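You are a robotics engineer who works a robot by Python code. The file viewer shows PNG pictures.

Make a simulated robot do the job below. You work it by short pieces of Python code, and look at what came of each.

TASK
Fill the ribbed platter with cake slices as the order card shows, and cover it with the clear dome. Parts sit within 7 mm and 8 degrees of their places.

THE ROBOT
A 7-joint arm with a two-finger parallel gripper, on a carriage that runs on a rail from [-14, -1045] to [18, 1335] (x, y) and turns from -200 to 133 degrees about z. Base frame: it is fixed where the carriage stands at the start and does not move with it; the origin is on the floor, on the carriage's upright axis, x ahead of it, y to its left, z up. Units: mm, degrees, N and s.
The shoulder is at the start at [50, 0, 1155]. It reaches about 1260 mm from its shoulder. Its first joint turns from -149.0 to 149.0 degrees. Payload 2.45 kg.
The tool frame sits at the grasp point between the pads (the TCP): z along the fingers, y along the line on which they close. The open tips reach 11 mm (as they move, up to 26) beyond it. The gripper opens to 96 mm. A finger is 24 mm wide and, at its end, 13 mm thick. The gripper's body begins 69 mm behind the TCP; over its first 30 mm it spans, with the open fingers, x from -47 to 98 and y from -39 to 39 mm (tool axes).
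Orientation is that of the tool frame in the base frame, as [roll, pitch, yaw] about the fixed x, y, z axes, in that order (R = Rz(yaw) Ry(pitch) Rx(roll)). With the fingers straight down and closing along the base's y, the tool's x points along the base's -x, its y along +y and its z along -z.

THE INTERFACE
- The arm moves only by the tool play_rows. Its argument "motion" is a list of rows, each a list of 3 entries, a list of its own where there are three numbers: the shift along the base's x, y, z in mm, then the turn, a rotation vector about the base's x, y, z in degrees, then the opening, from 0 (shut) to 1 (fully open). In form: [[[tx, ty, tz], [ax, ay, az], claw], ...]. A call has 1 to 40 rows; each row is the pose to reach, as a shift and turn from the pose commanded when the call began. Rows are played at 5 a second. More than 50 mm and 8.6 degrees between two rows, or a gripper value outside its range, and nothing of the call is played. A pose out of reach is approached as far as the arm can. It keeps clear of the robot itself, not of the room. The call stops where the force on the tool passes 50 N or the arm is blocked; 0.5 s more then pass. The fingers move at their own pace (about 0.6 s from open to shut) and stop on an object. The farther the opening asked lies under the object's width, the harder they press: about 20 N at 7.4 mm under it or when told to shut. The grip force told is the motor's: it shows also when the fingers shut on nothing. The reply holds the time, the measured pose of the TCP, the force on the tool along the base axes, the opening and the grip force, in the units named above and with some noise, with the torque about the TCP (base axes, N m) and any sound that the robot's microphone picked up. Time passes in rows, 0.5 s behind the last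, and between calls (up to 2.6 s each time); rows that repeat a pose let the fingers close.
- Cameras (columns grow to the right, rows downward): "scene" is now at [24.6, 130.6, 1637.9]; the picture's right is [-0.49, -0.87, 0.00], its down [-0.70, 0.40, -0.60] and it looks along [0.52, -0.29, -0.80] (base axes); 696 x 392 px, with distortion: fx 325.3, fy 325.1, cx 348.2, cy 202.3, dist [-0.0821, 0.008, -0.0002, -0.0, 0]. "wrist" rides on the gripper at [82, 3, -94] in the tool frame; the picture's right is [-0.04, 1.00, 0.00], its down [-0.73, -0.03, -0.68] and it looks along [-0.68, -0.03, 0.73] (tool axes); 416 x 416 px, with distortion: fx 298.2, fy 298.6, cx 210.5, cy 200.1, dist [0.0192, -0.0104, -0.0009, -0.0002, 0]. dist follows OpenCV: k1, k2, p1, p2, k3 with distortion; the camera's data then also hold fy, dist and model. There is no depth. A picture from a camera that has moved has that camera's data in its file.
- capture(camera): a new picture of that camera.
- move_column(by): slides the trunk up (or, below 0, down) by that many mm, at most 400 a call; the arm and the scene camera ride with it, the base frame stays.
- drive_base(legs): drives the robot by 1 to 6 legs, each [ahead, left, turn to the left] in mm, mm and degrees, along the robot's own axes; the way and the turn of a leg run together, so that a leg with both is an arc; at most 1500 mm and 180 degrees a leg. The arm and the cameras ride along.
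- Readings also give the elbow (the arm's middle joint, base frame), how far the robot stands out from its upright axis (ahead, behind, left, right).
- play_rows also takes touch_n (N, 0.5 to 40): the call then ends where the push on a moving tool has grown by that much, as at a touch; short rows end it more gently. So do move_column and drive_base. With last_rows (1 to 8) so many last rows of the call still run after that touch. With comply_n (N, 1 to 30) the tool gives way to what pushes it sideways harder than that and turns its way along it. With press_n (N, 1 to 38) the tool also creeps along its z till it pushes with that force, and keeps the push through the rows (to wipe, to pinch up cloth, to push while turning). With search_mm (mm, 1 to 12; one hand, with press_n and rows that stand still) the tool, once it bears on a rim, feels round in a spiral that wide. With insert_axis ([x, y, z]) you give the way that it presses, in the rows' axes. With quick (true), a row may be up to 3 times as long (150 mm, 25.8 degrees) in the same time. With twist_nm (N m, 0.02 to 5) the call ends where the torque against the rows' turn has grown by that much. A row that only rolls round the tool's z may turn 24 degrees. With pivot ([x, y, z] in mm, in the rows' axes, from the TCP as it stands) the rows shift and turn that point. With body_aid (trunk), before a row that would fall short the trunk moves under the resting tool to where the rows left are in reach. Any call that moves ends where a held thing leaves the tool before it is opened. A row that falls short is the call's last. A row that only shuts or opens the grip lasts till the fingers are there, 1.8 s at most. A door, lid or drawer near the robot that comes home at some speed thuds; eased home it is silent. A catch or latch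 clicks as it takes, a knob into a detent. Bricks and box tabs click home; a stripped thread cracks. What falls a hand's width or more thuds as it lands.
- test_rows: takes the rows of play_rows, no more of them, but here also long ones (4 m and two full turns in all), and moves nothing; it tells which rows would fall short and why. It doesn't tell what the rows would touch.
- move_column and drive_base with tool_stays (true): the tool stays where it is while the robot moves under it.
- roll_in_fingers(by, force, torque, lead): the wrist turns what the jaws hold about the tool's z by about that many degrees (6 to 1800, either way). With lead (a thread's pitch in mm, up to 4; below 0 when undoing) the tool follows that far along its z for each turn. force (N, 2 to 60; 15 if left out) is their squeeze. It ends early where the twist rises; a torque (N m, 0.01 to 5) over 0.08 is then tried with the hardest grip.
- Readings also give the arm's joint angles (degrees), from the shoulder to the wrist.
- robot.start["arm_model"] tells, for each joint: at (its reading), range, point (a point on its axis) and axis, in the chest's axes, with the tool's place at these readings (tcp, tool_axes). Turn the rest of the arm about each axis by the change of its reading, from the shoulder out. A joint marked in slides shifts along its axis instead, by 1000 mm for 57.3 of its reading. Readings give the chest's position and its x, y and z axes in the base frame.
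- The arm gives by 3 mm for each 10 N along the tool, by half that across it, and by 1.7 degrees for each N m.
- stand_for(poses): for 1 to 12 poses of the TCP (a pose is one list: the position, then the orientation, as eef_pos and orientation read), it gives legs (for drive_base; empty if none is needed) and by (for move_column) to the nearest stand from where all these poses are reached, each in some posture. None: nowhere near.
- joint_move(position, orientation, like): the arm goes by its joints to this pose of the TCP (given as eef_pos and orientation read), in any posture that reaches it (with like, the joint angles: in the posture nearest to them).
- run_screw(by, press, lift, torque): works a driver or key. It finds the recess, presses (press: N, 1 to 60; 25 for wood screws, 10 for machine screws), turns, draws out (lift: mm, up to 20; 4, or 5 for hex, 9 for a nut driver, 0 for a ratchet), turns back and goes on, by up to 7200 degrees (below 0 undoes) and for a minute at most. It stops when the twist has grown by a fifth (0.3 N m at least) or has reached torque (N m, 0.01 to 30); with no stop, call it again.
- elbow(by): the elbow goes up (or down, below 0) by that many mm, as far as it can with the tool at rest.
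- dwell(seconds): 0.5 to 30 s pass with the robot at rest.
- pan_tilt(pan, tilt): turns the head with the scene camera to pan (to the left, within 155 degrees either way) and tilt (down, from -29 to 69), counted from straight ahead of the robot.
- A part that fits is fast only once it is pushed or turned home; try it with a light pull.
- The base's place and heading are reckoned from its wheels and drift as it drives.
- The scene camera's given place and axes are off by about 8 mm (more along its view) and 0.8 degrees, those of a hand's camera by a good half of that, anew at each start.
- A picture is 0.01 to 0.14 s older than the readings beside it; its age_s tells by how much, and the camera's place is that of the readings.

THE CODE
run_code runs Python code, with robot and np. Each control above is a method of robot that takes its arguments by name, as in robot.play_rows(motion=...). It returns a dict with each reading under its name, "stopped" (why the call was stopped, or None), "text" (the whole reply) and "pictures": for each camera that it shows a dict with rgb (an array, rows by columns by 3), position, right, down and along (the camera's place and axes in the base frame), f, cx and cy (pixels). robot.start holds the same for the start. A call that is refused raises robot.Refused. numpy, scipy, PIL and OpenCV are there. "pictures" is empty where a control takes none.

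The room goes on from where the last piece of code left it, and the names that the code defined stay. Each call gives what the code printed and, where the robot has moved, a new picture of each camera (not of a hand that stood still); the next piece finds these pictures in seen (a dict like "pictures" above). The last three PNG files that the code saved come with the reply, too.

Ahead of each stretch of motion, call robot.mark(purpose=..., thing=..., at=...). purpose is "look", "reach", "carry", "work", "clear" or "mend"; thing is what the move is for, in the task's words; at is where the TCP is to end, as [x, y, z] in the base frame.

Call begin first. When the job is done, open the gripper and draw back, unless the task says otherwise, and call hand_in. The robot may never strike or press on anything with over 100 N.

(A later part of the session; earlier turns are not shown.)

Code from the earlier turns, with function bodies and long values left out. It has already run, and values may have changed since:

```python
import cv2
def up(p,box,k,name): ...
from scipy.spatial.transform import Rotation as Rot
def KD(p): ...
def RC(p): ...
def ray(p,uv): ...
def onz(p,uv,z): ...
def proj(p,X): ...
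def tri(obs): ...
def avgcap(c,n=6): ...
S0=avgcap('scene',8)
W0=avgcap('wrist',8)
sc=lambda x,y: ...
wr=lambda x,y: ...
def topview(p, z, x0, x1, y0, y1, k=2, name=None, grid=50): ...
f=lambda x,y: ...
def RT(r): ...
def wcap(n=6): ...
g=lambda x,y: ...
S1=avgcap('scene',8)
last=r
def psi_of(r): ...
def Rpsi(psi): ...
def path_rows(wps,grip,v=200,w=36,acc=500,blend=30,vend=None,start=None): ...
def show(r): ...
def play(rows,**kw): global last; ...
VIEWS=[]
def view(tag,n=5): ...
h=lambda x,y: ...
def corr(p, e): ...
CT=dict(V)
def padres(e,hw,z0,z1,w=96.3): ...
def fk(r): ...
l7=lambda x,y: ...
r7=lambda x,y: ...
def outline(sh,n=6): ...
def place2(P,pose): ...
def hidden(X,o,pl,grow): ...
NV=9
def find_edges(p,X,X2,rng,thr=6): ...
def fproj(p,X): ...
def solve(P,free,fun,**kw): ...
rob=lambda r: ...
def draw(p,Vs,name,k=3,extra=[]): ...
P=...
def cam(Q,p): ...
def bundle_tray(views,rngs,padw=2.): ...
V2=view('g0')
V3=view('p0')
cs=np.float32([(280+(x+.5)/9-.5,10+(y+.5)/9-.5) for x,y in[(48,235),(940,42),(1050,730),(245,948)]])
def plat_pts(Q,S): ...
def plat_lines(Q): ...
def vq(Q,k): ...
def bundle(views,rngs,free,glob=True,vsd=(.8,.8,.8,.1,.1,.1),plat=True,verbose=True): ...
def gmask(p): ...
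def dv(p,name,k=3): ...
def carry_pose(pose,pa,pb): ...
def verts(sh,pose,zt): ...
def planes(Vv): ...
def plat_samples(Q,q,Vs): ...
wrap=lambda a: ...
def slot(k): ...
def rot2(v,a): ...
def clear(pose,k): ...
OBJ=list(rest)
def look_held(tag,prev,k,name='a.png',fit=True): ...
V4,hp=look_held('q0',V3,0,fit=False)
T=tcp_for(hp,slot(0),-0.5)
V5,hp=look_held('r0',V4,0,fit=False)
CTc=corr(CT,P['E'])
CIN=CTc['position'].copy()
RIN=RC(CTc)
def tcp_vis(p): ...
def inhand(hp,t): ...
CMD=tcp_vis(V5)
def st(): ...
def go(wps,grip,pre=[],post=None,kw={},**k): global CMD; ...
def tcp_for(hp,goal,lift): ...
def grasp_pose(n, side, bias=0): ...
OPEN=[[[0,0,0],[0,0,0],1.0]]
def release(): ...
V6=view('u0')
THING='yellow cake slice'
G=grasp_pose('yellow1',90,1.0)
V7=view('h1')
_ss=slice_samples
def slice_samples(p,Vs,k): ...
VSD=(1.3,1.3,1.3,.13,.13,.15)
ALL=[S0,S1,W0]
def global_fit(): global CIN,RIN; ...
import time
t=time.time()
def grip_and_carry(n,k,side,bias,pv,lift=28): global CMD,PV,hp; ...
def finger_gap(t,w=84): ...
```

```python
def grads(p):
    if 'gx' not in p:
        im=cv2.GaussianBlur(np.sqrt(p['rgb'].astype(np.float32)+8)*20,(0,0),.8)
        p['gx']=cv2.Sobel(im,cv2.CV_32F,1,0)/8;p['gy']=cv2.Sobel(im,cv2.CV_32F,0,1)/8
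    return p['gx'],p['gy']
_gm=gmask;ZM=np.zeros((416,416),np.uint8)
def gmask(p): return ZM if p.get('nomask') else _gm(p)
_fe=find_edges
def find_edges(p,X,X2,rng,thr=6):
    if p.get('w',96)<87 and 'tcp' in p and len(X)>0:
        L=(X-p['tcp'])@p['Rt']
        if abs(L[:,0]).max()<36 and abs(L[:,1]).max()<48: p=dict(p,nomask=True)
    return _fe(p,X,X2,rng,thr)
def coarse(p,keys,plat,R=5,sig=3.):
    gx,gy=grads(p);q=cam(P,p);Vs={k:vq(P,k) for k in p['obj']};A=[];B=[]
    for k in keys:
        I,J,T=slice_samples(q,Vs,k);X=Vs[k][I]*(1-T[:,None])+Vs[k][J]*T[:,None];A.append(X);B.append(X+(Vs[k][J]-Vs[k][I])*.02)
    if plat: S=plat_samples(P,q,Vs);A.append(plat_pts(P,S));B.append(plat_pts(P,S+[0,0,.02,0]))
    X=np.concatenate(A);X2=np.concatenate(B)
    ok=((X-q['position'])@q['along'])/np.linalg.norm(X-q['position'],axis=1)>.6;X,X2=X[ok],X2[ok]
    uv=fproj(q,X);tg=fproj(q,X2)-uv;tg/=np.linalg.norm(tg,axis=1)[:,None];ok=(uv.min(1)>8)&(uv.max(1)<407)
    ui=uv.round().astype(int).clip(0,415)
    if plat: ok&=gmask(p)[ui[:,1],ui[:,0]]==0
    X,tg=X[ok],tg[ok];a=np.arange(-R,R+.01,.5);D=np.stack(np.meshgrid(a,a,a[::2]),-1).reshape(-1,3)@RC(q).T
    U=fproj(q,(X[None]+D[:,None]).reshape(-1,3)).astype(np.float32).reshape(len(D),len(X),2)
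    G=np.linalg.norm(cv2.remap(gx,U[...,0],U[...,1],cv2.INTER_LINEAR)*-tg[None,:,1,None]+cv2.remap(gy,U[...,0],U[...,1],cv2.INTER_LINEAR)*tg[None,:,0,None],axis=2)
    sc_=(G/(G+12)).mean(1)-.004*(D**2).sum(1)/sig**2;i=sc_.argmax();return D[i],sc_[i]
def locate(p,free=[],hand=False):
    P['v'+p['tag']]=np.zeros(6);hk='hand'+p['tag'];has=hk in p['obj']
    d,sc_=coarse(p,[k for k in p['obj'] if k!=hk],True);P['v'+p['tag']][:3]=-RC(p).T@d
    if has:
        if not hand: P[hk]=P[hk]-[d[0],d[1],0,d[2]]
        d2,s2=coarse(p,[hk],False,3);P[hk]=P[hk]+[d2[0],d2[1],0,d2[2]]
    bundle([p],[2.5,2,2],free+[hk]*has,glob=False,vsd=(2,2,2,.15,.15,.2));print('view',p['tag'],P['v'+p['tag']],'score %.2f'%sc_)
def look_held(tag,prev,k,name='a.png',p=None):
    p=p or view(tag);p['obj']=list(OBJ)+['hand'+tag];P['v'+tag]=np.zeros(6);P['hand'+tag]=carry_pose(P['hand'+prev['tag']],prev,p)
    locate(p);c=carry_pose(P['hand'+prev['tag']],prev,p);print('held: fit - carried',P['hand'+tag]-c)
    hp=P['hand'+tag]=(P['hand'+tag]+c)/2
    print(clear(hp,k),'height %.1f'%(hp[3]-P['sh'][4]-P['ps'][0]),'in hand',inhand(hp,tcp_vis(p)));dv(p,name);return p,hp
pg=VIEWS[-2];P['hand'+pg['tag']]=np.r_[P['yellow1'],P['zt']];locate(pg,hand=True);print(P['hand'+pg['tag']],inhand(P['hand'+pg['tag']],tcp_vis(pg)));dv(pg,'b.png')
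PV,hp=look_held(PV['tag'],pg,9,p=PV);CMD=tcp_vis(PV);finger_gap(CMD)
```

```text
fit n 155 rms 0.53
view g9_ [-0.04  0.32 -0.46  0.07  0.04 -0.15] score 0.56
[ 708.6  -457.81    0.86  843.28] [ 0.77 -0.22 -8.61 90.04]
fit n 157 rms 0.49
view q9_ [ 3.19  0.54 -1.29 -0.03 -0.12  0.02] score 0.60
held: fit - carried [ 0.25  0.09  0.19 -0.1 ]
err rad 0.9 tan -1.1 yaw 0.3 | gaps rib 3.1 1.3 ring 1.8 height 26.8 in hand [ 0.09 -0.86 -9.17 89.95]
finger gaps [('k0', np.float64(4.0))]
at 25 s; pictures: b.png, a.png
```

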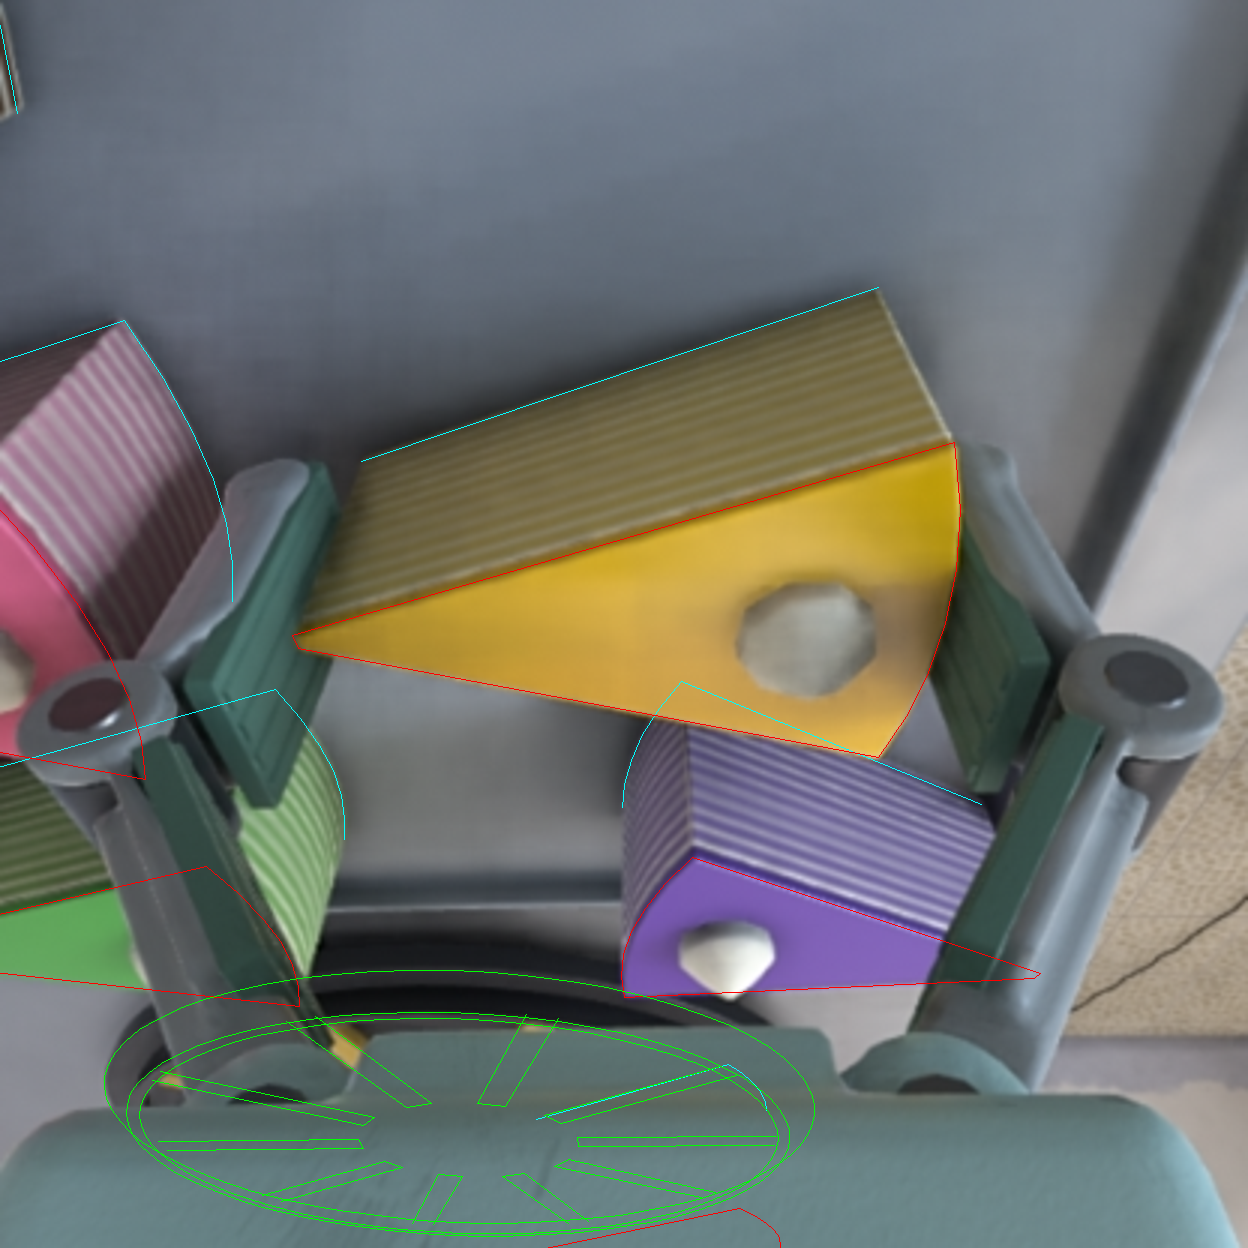

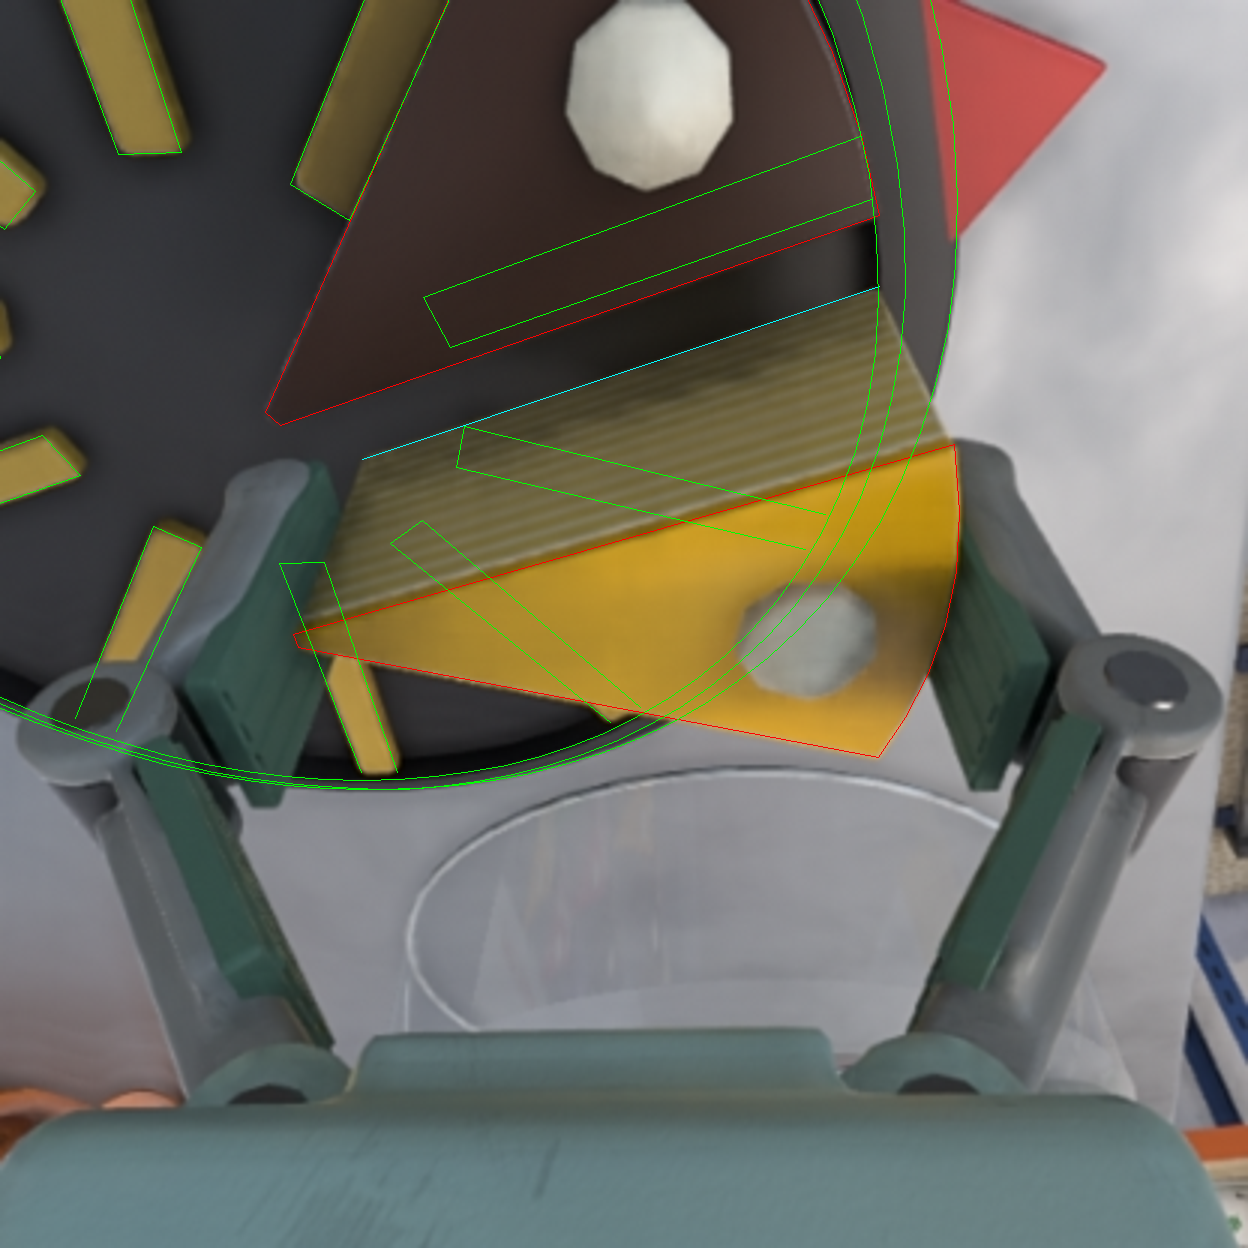

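```python
def lower(k,goal=None):
    global CMD,hp,PV
    T=tcp_for(hp,slot(k) if goal is None else goal,-0.7);print('shift',T-CMD);assert finger_gap(T)>.8
    go([T+[0,0,(CMD[2]-T[2])-6,0],T],.83,v=30,blend=3,kw=dict(touch_n=2.5))
    PV,hp=look_held('r%d_'%k,PV,k);CMD=tcp_vis(PV)
    return hp[3]-P['sh'][4]-P['ps'][0]
def release_and_reach(k,n,side,bias):
    global CMD,THING,HV
    P['k%d'%k]=hp[:3].copy();OBJ.append('k%d'%k)
    r=release();assert r['stopped'] is None
    p=view('u%d_'%k);p['obj']=list(OBJ);locate(p,['k%d'%k]);print('PLACED',k,clear(P['k%d'%k],k),tcp_vis(p)-CMD);dv(p,'b.png')
    if n is None: return
    THING=n[:-1]+' cake slice';G=grasp_pose(n,side,bias)
    robot.mark(purpose='reach',thing=THING,at=G[:3].round(1).tolist())
    d=(G-CMD)[:2];d*=15/np.linalg.norm(d)
    r=go([CMD+[d[0],d[1],22,0],G+[0,0,75,0],G+[0,0,34,0]],1,v=200,blend=30);assert r['stopped'] is None
    HV=view('h_'+n);HV['obj']=list(OBJ);locate(HV);old=P[n].copy();print('hover',tcp_vis(HV)-CMD);dv(HV,'c.png')
hh=lower(9)
if hh<2: release_and_reach(9,'green1',90,1.0)
```

```text
shift [  0.52  -1.33 -27.52  -0.35]
finger gaps [('k0', np.float64(2.7))]
t 26.8 pos [710.4, -146.4, 842.3] ori [-179.9, 0.0, -108.9] psi 71.1 F [1.1, 0.0, 0.7] M [-0.01, 0.05, -0.01] w 83.9 gf 9.7 stop stopped in row 5: the force on the tool changed by as much as was asked; the commanded pose now lies on the row's line, as far along as the tool got []
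fit n 148 rms 0.51
view r9_ [ 2.7  -1.27 -0.   -0.09 -0.03  0.04] score 0.62
held: fit - carried [ 0.11  0.38 -0.64 -0.01]
err rad -0.1 tan 0.1 yaw -0.4 | gaps rib 1.9 1.9 ring 2.8 height 0.7 in hand [-0.08 -0.64 -9.13 90.27]
t 28.8 pos [711.6, -147.6, 885.1] ori [-179.9, 0.0, -108.9] psi 71.1 F [-0.2, 1.0, -0.5] M [-0.01, -0.01, 0.0] w 96.0 gf 0.1 stop None []
fit n 181 rms 0.37
view u9_ [-0.4  -1.85 -0.32 -0.13 -0.18  0.  ] score 0.68
PLACED 9 err rad -0.0 tan -0.3 yaw -0.8 | gaps rib 2.2 1.1 ring 2.7 [ 0.13  0.46 -0.11 -0.05]
t 31.3 pos [818.4, -375.1, 869.5] ori [-180.0, 0.2, -88.9] psi 91.1 F [-0.4, 1.0, 0.0] M [-0.01, -0.03, 0.0] w 96.0 gf 0.1 stop None []
fit n 316 rms 0.5
view h_green1 [ 1.14  0.02 -1.28  0.12 -0.13 -0.  ] score 0.61
hover [-0.11  0.26  1.17 -0.14]
at 31 s; pictures: scene, wrist, a.png, b.png, c.png
```

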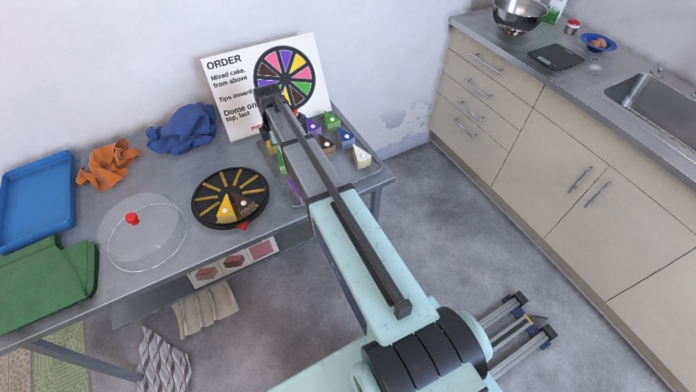

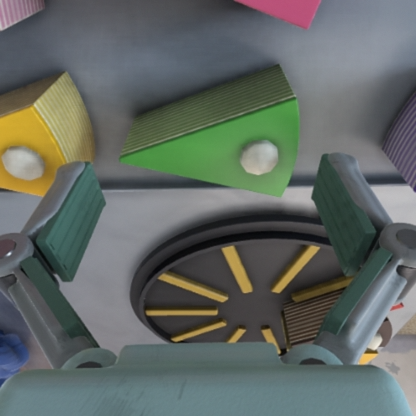

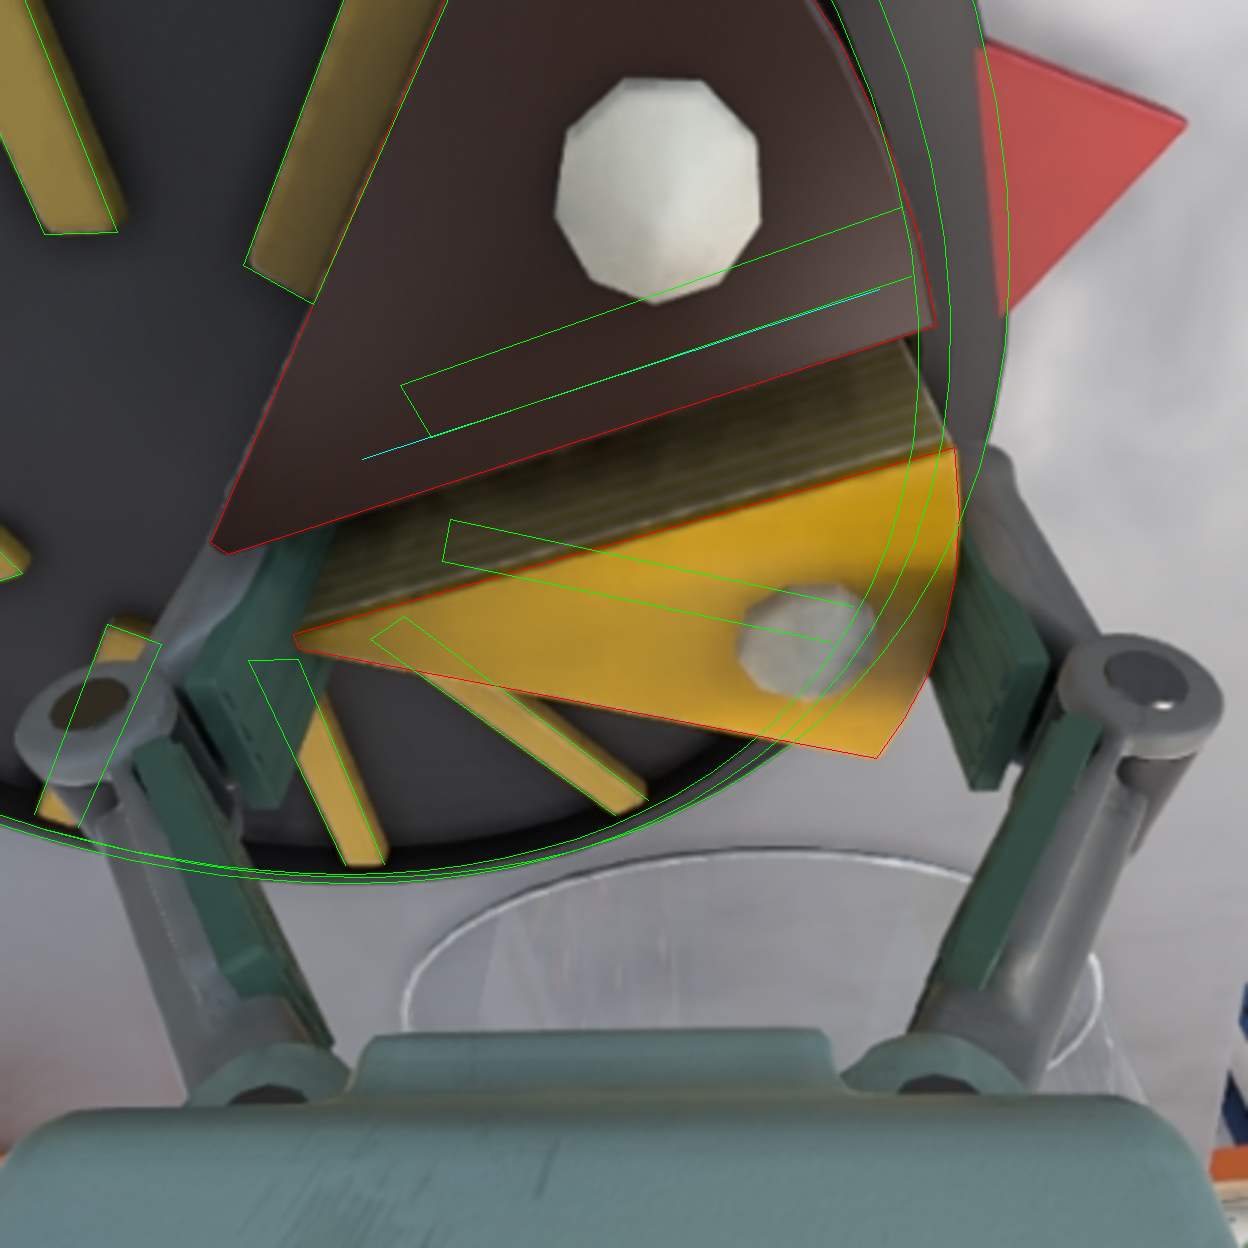

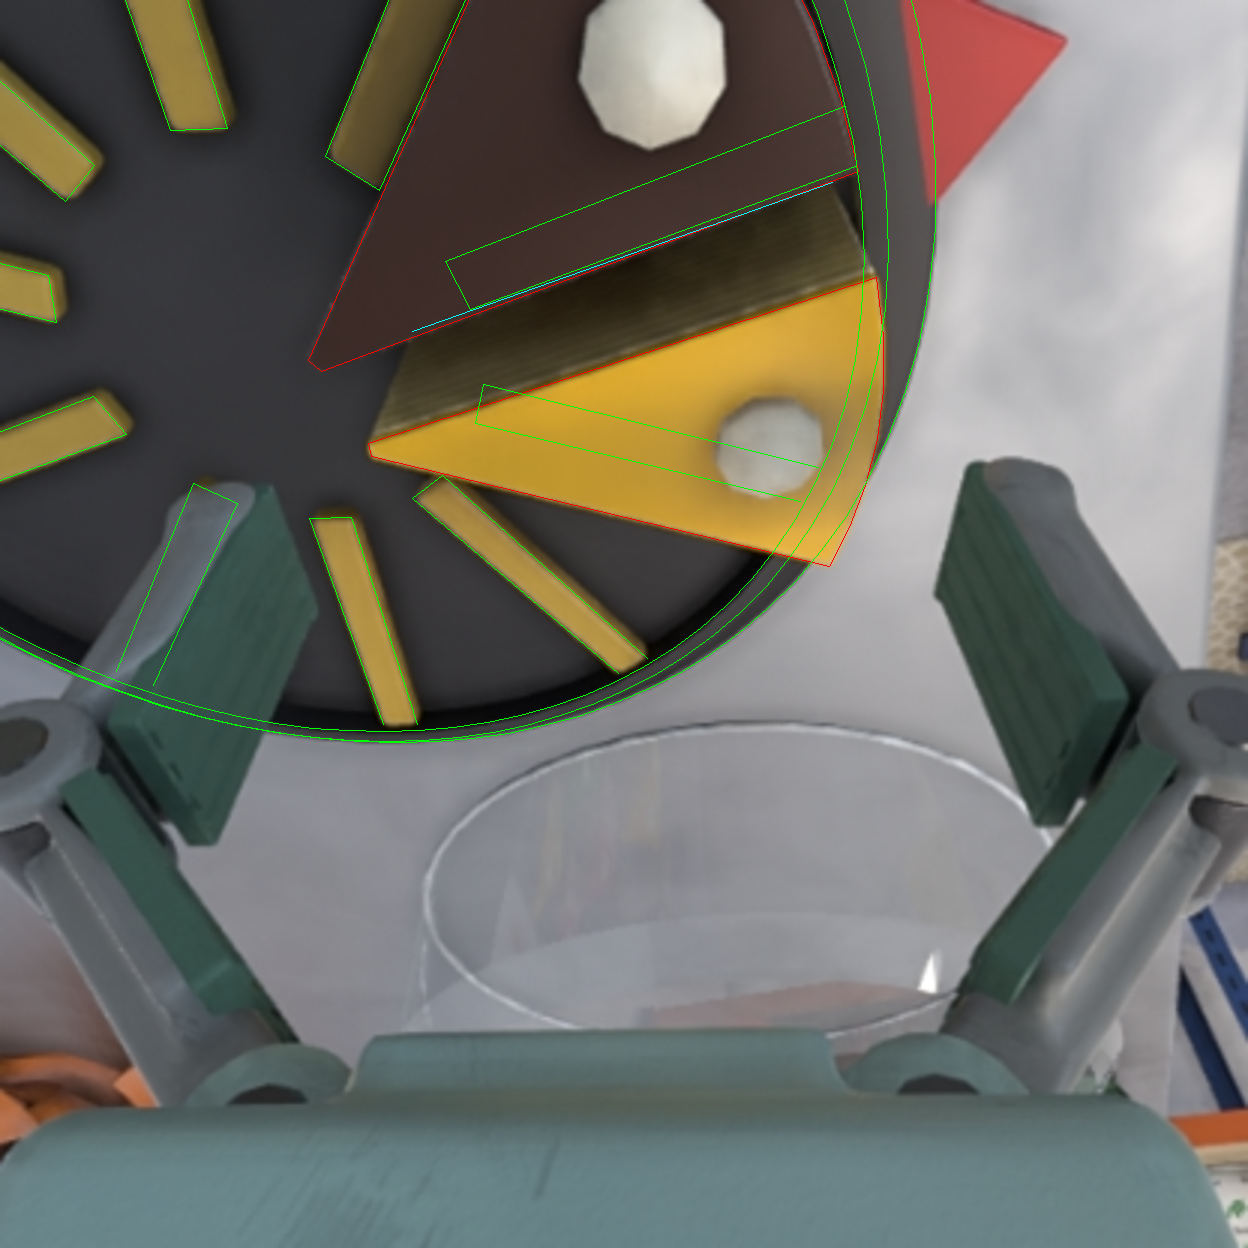

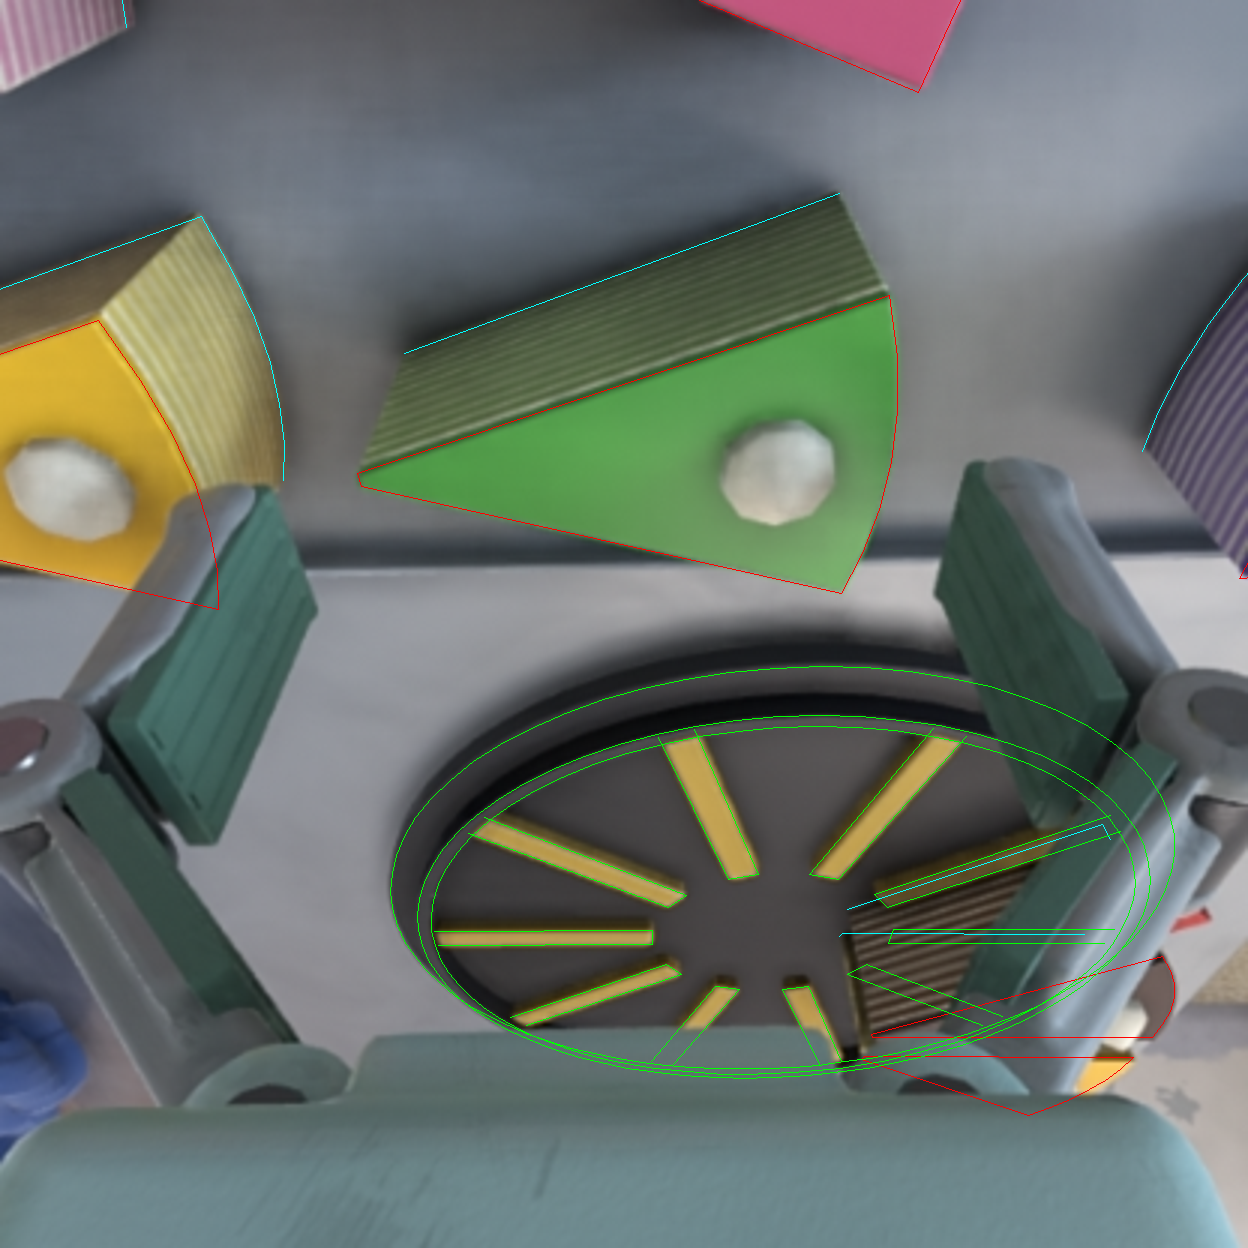

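```python
def grip_and_carry(n,k,side,bias,pv,lift=29):
    global CMD,hp,PV
    if pv is not None:
        CMD=tcp_vis(pv);G=grasp_pose(n,side,bias);G[3]=CMD[3]+wrap(G[3]-CMD[3]);print('to grasp',G-CMD)
        assert np.abs((G-CMD)[[0,1,3]]).max()<6
        r=go([G+[0,0,22,0],G],1,v=80,blend=6);assert r['stopped'] is None and abs(r['wrist_force'][2])<3
    r=play([[[0,0,0],[0,0,0],0.83]]);assert 82<r['grip_width']<87 and r['grasp_force']>4
    OBJ.remove(n);p=view('g%d_'%k);p['obj']=OBJ+['hand'+p['tag']];P['hand'+p['tag']]=np.r_[P[n],P['zt']]
    locate(p,hand=True);hp=P['hand'+p['tag']];print('held',hp,'was',P[n],'in hand',inhand(hp,tcp_vis(p)),tcp_vis(p)-CMD);dv(p,'b.png')
    assert np.abs(hp-np.r_[P[n],P['zt']]).max()<5
    d=CMD-tcp_vis(p);T=tcp_for(hp+[d[0],d[1],d[3],d[2]],slot(k),lift);T[3]=wrap(T[3])
    robot.mark(purpose='carry',thing=THING,at=(T[:3]-[0,0,lift]).round(1).tolist())
    r=go([[*CMD[:2],922,CMD[3]],[*T[:2],928,T[3]],T],.83,v=200,blend=25);assert r['stopped'] is None
    PV,hp=look_held('q%d_'%k,p,k,'c.png');CMD0=CMD;CMD=tcp_vis(PV);print('off cmd',CMD-CMD0);finger_gap(CMD)
    return np.abs(CMD-CMD0).max()
grip_and_carry('green1',8,90,1.0,HV)
for a,b in zip(cs,[(199,57.5),(313,32),(331,107),(229,141)]): print(*tri([(cam(P,S0),a),(cam(P,S1),b)]))
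```

```text
to grasp [  0.11  -0.26 -35.17   0.14]
t 32.3 pos [818.5, -373.5, 832.9] ori [-180.0, 0.2, -88.9] psi 91.1 F [0.5, 0.0, -0.3] M [-0.03, 0.01, -0.02] w 96.0 gf 0.0 stop None []
t 33.1 pos [818.4, -373.4, 833.1] ori [-179.9, 0.2, -88.5] psi 91.5 F [-0.2, 0.7, 1.3] M [-0.01, 0.07, 0.02] w 83.8 gf 10.0 stop None ['mean force: [0.07, -0.07, 0.35]']
fit n 212 rms 0.54
view g8_ [ 1.37  1.16 -0.95  0.15 -0.12 -0.14] score 0.64
held [ 819.19 -376.71    1.1   843.75] was [ 817.15 -376.14    1.14] in hand [ 2.62 -1.28 -9.84 90.44] [ 0.7   1.02 -0.59  0.4 ]
t 36.3 pos [736.7, -110.3, 867.2] ori [179.9, -0.1, -144.2] psi 35.8 F [0.4, -0.4, -1.3] M [0.02, -0.02, -0.02] w 83.8 gf 10.1 stop None []
fit n 155 rms 0.45
view q8_ [ 1.76 -2.3  -1.27 -0.18 -0.22  0.17] score 0.69
held: fit - carried [-0.48 -0.18 -0.01  0.24]
err rad 1.4 tan -0.9 yaw -0.1 | gaps rib 3.4 1.5 ring 1.3 height 27.0 in hand [ 2.81 -0.66 -9.98 90.44]
off cmd [ 0.48  1.21 -2.13 -0.13]
finger gaps [('k9', np.float64(6.7))]
[1180.57 -254.67 1065.99] [2.1, 2.1]
[1151.79 -674.51 1063.43] [1.7, 1.7]
[1009.43 -667.3   800.59] [9.9, 9.9]
[1015.66 -241.43  816.57] [1.3, 1.3]
at 36 s; pictures: scene, wrist, b.png, c.png
```

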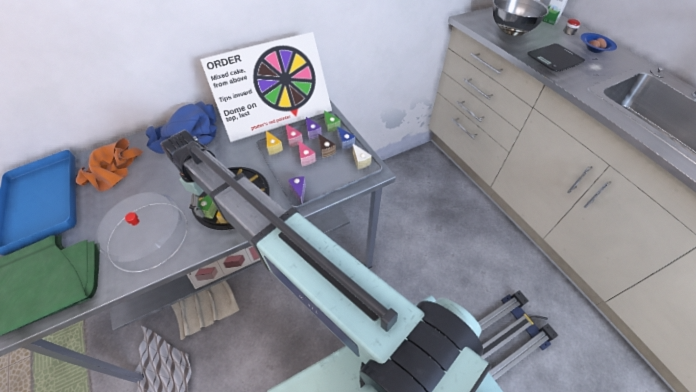

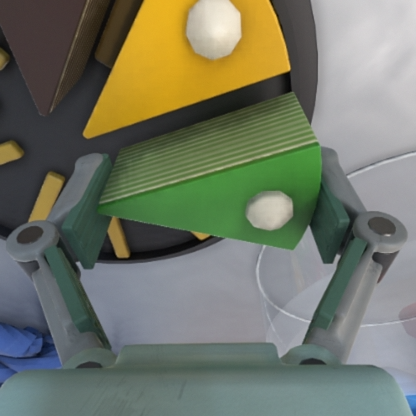

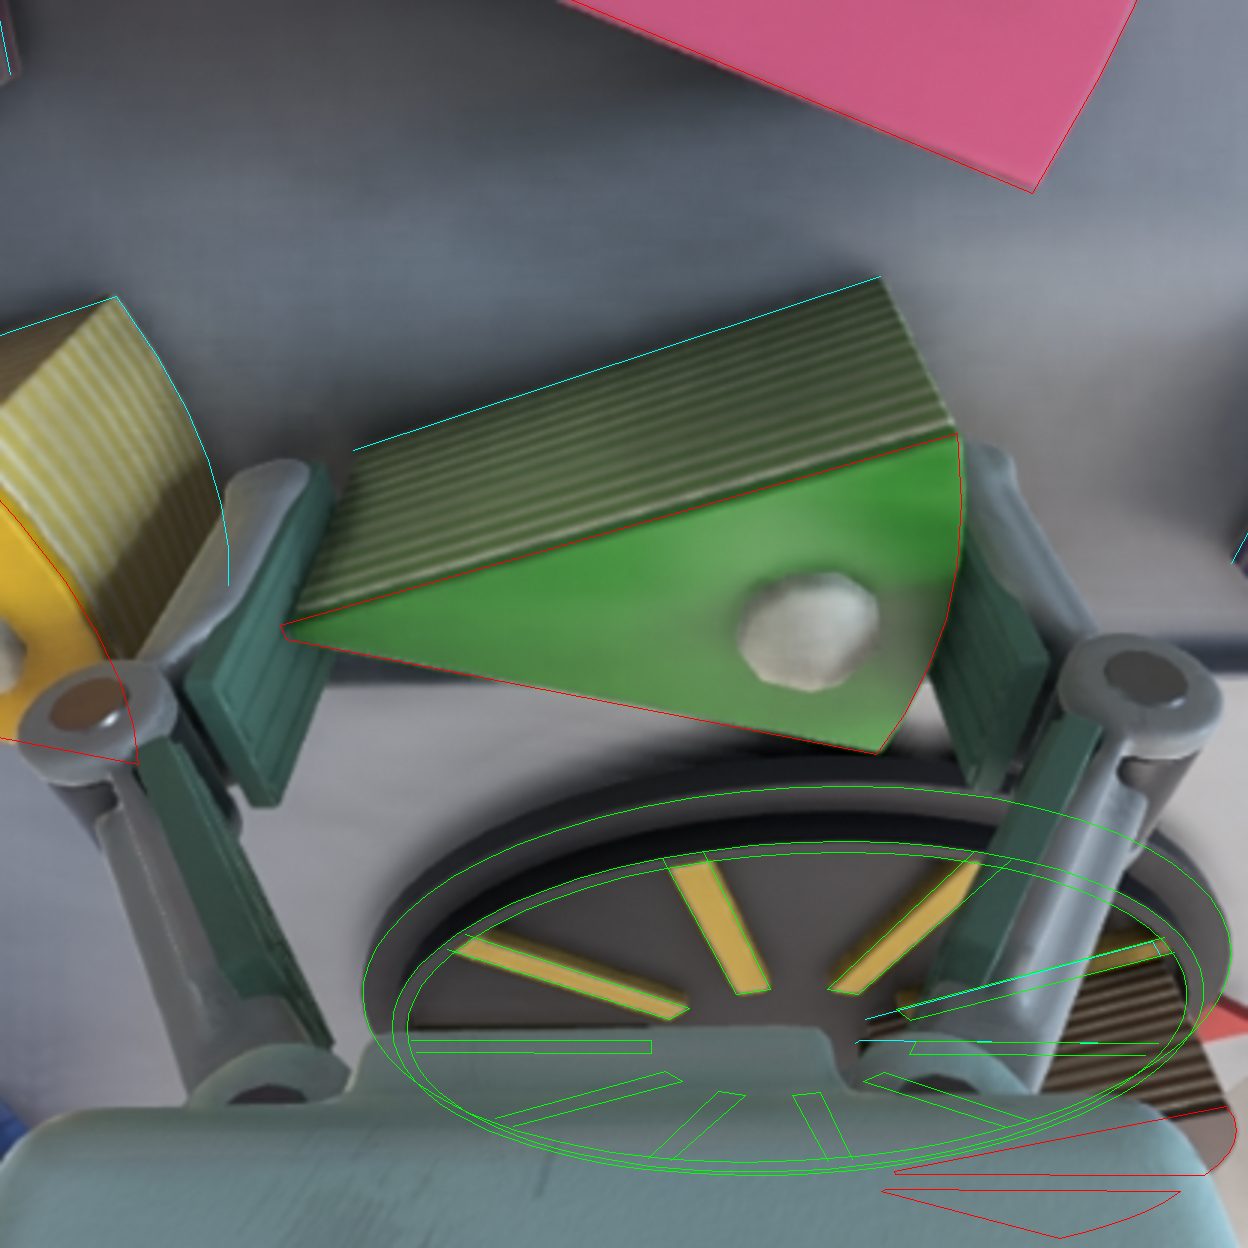

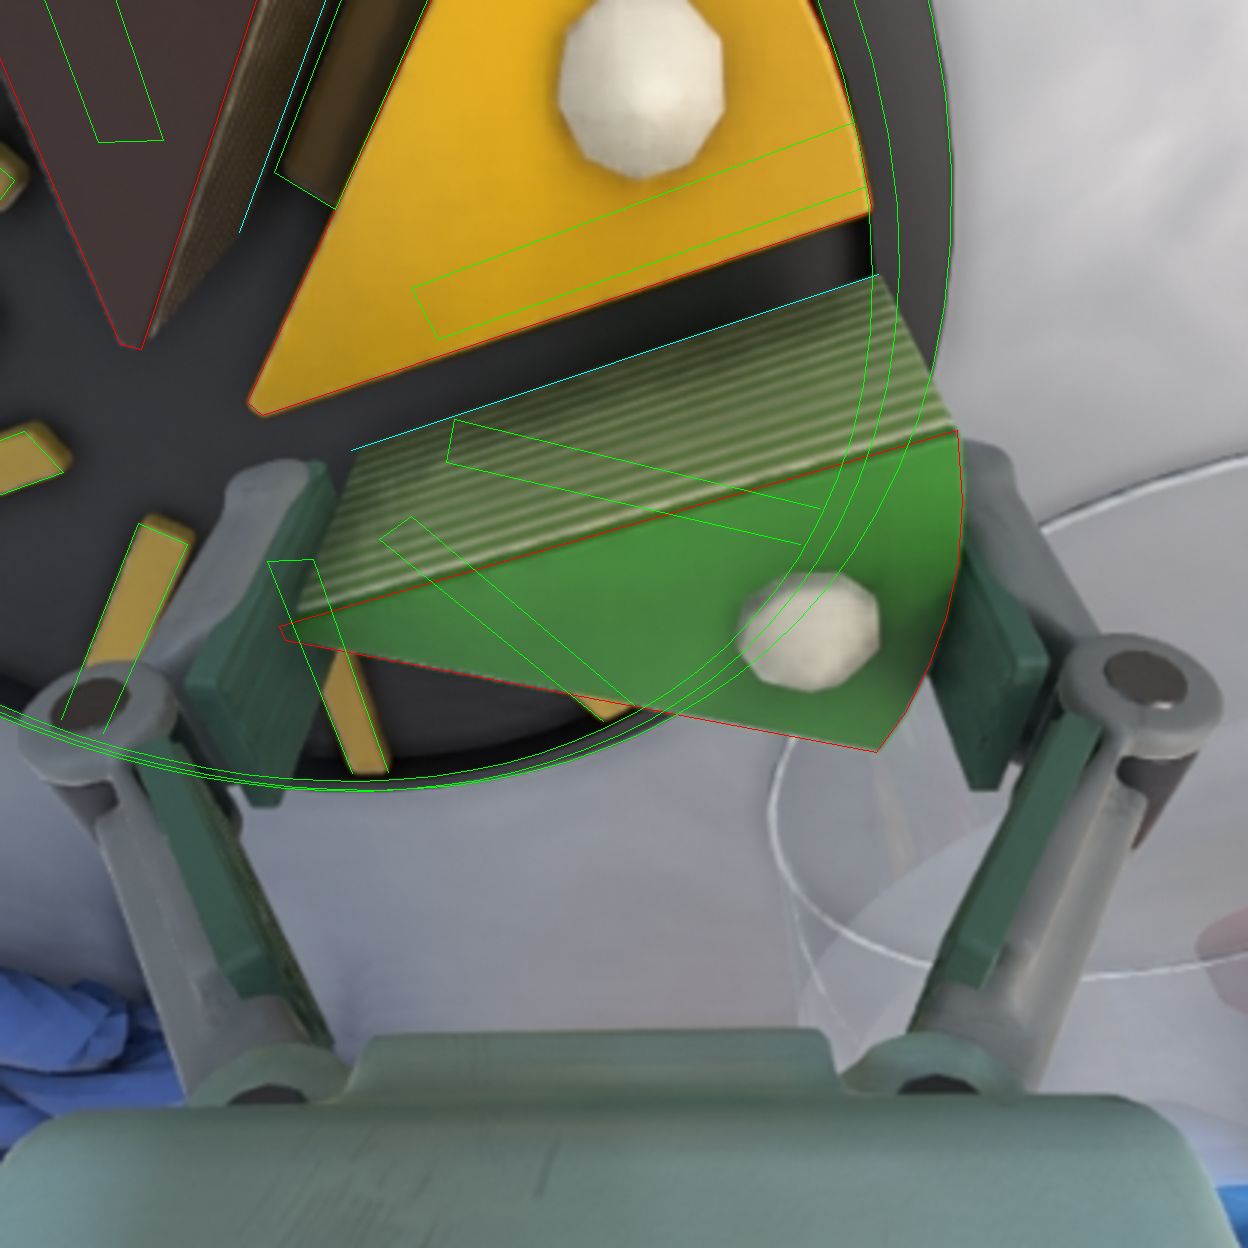

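```python
hh=lower(8)
if hh<2: release_and_reach(8,'purple2',90,1.0)
```

```text
shift [  0.06  -1.62 -27.7    0.14]
finger gaps [('k9', np.float64(5.9))]
t 38.3 pos [736.6, -110.7, 840.3] ori [179.9, -0.2, -144.1] psi 35.9 F [-0.5, 0.7, 0.4] M [-0.02, -0.05, 0.0] w 83.8 gf 9.9 stop stopped in row 5: the force on the tool changed by as much as was asked; the commanded pose now lies on the row's line, as far along as the tool got []
fit n 141 rms 0.45
view r8_ [ 2.69 -1.83 -0.01 -0.18 -0.1   0.15] score 0.70
held: fit - carried [ 0.54  1.27 -0.28 -1.05]
err rad 1.2 tan -0.2 yaw -0.2 | gaps rib 2.7 2.1 ring 1.5 height 0.2 in hand [ 2.2  -0.53 -9.5  90.58]
t 40.2 pos [738.9, -110.7, 886.7] ori [179.9, -0.2, -144.1] psi 35.9 F [-0.1, 0.0, -0.2] M [0.0, 0.01, 0.02] w 95.8 gf 0.1 stop None []
fit n 181 rms 0.41
view u8_ [ 2.74 -2.93 -1.59 -0.24 -0.21  0.12] score 0.70
PLACED 8 err rad 1.4 tan -0.2 yaw 0.0 | gaps rib 2.7 2.3 ring 1.3 [1.17 0.43 0.8  0.03]
t 43.7 pos [932.0, -536.9, 869.4] ori [180.0, -0.1, -90.7] psi 89.3 F [-0.6, 0.5, 0.0] M [-0.01, 0.02, 0.0] w 95.8 gf 0.1 stop None []
fit n 216 rms 0.67
view h_purple2 [-0.98  0.33 -0.06  0.15  0.21 -0.24] score 0.55
hover [ 1.53 -0.83  1.68  0.81]
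at 44 s; pictures: scene, wrist, a.png, b.png, c.png
```

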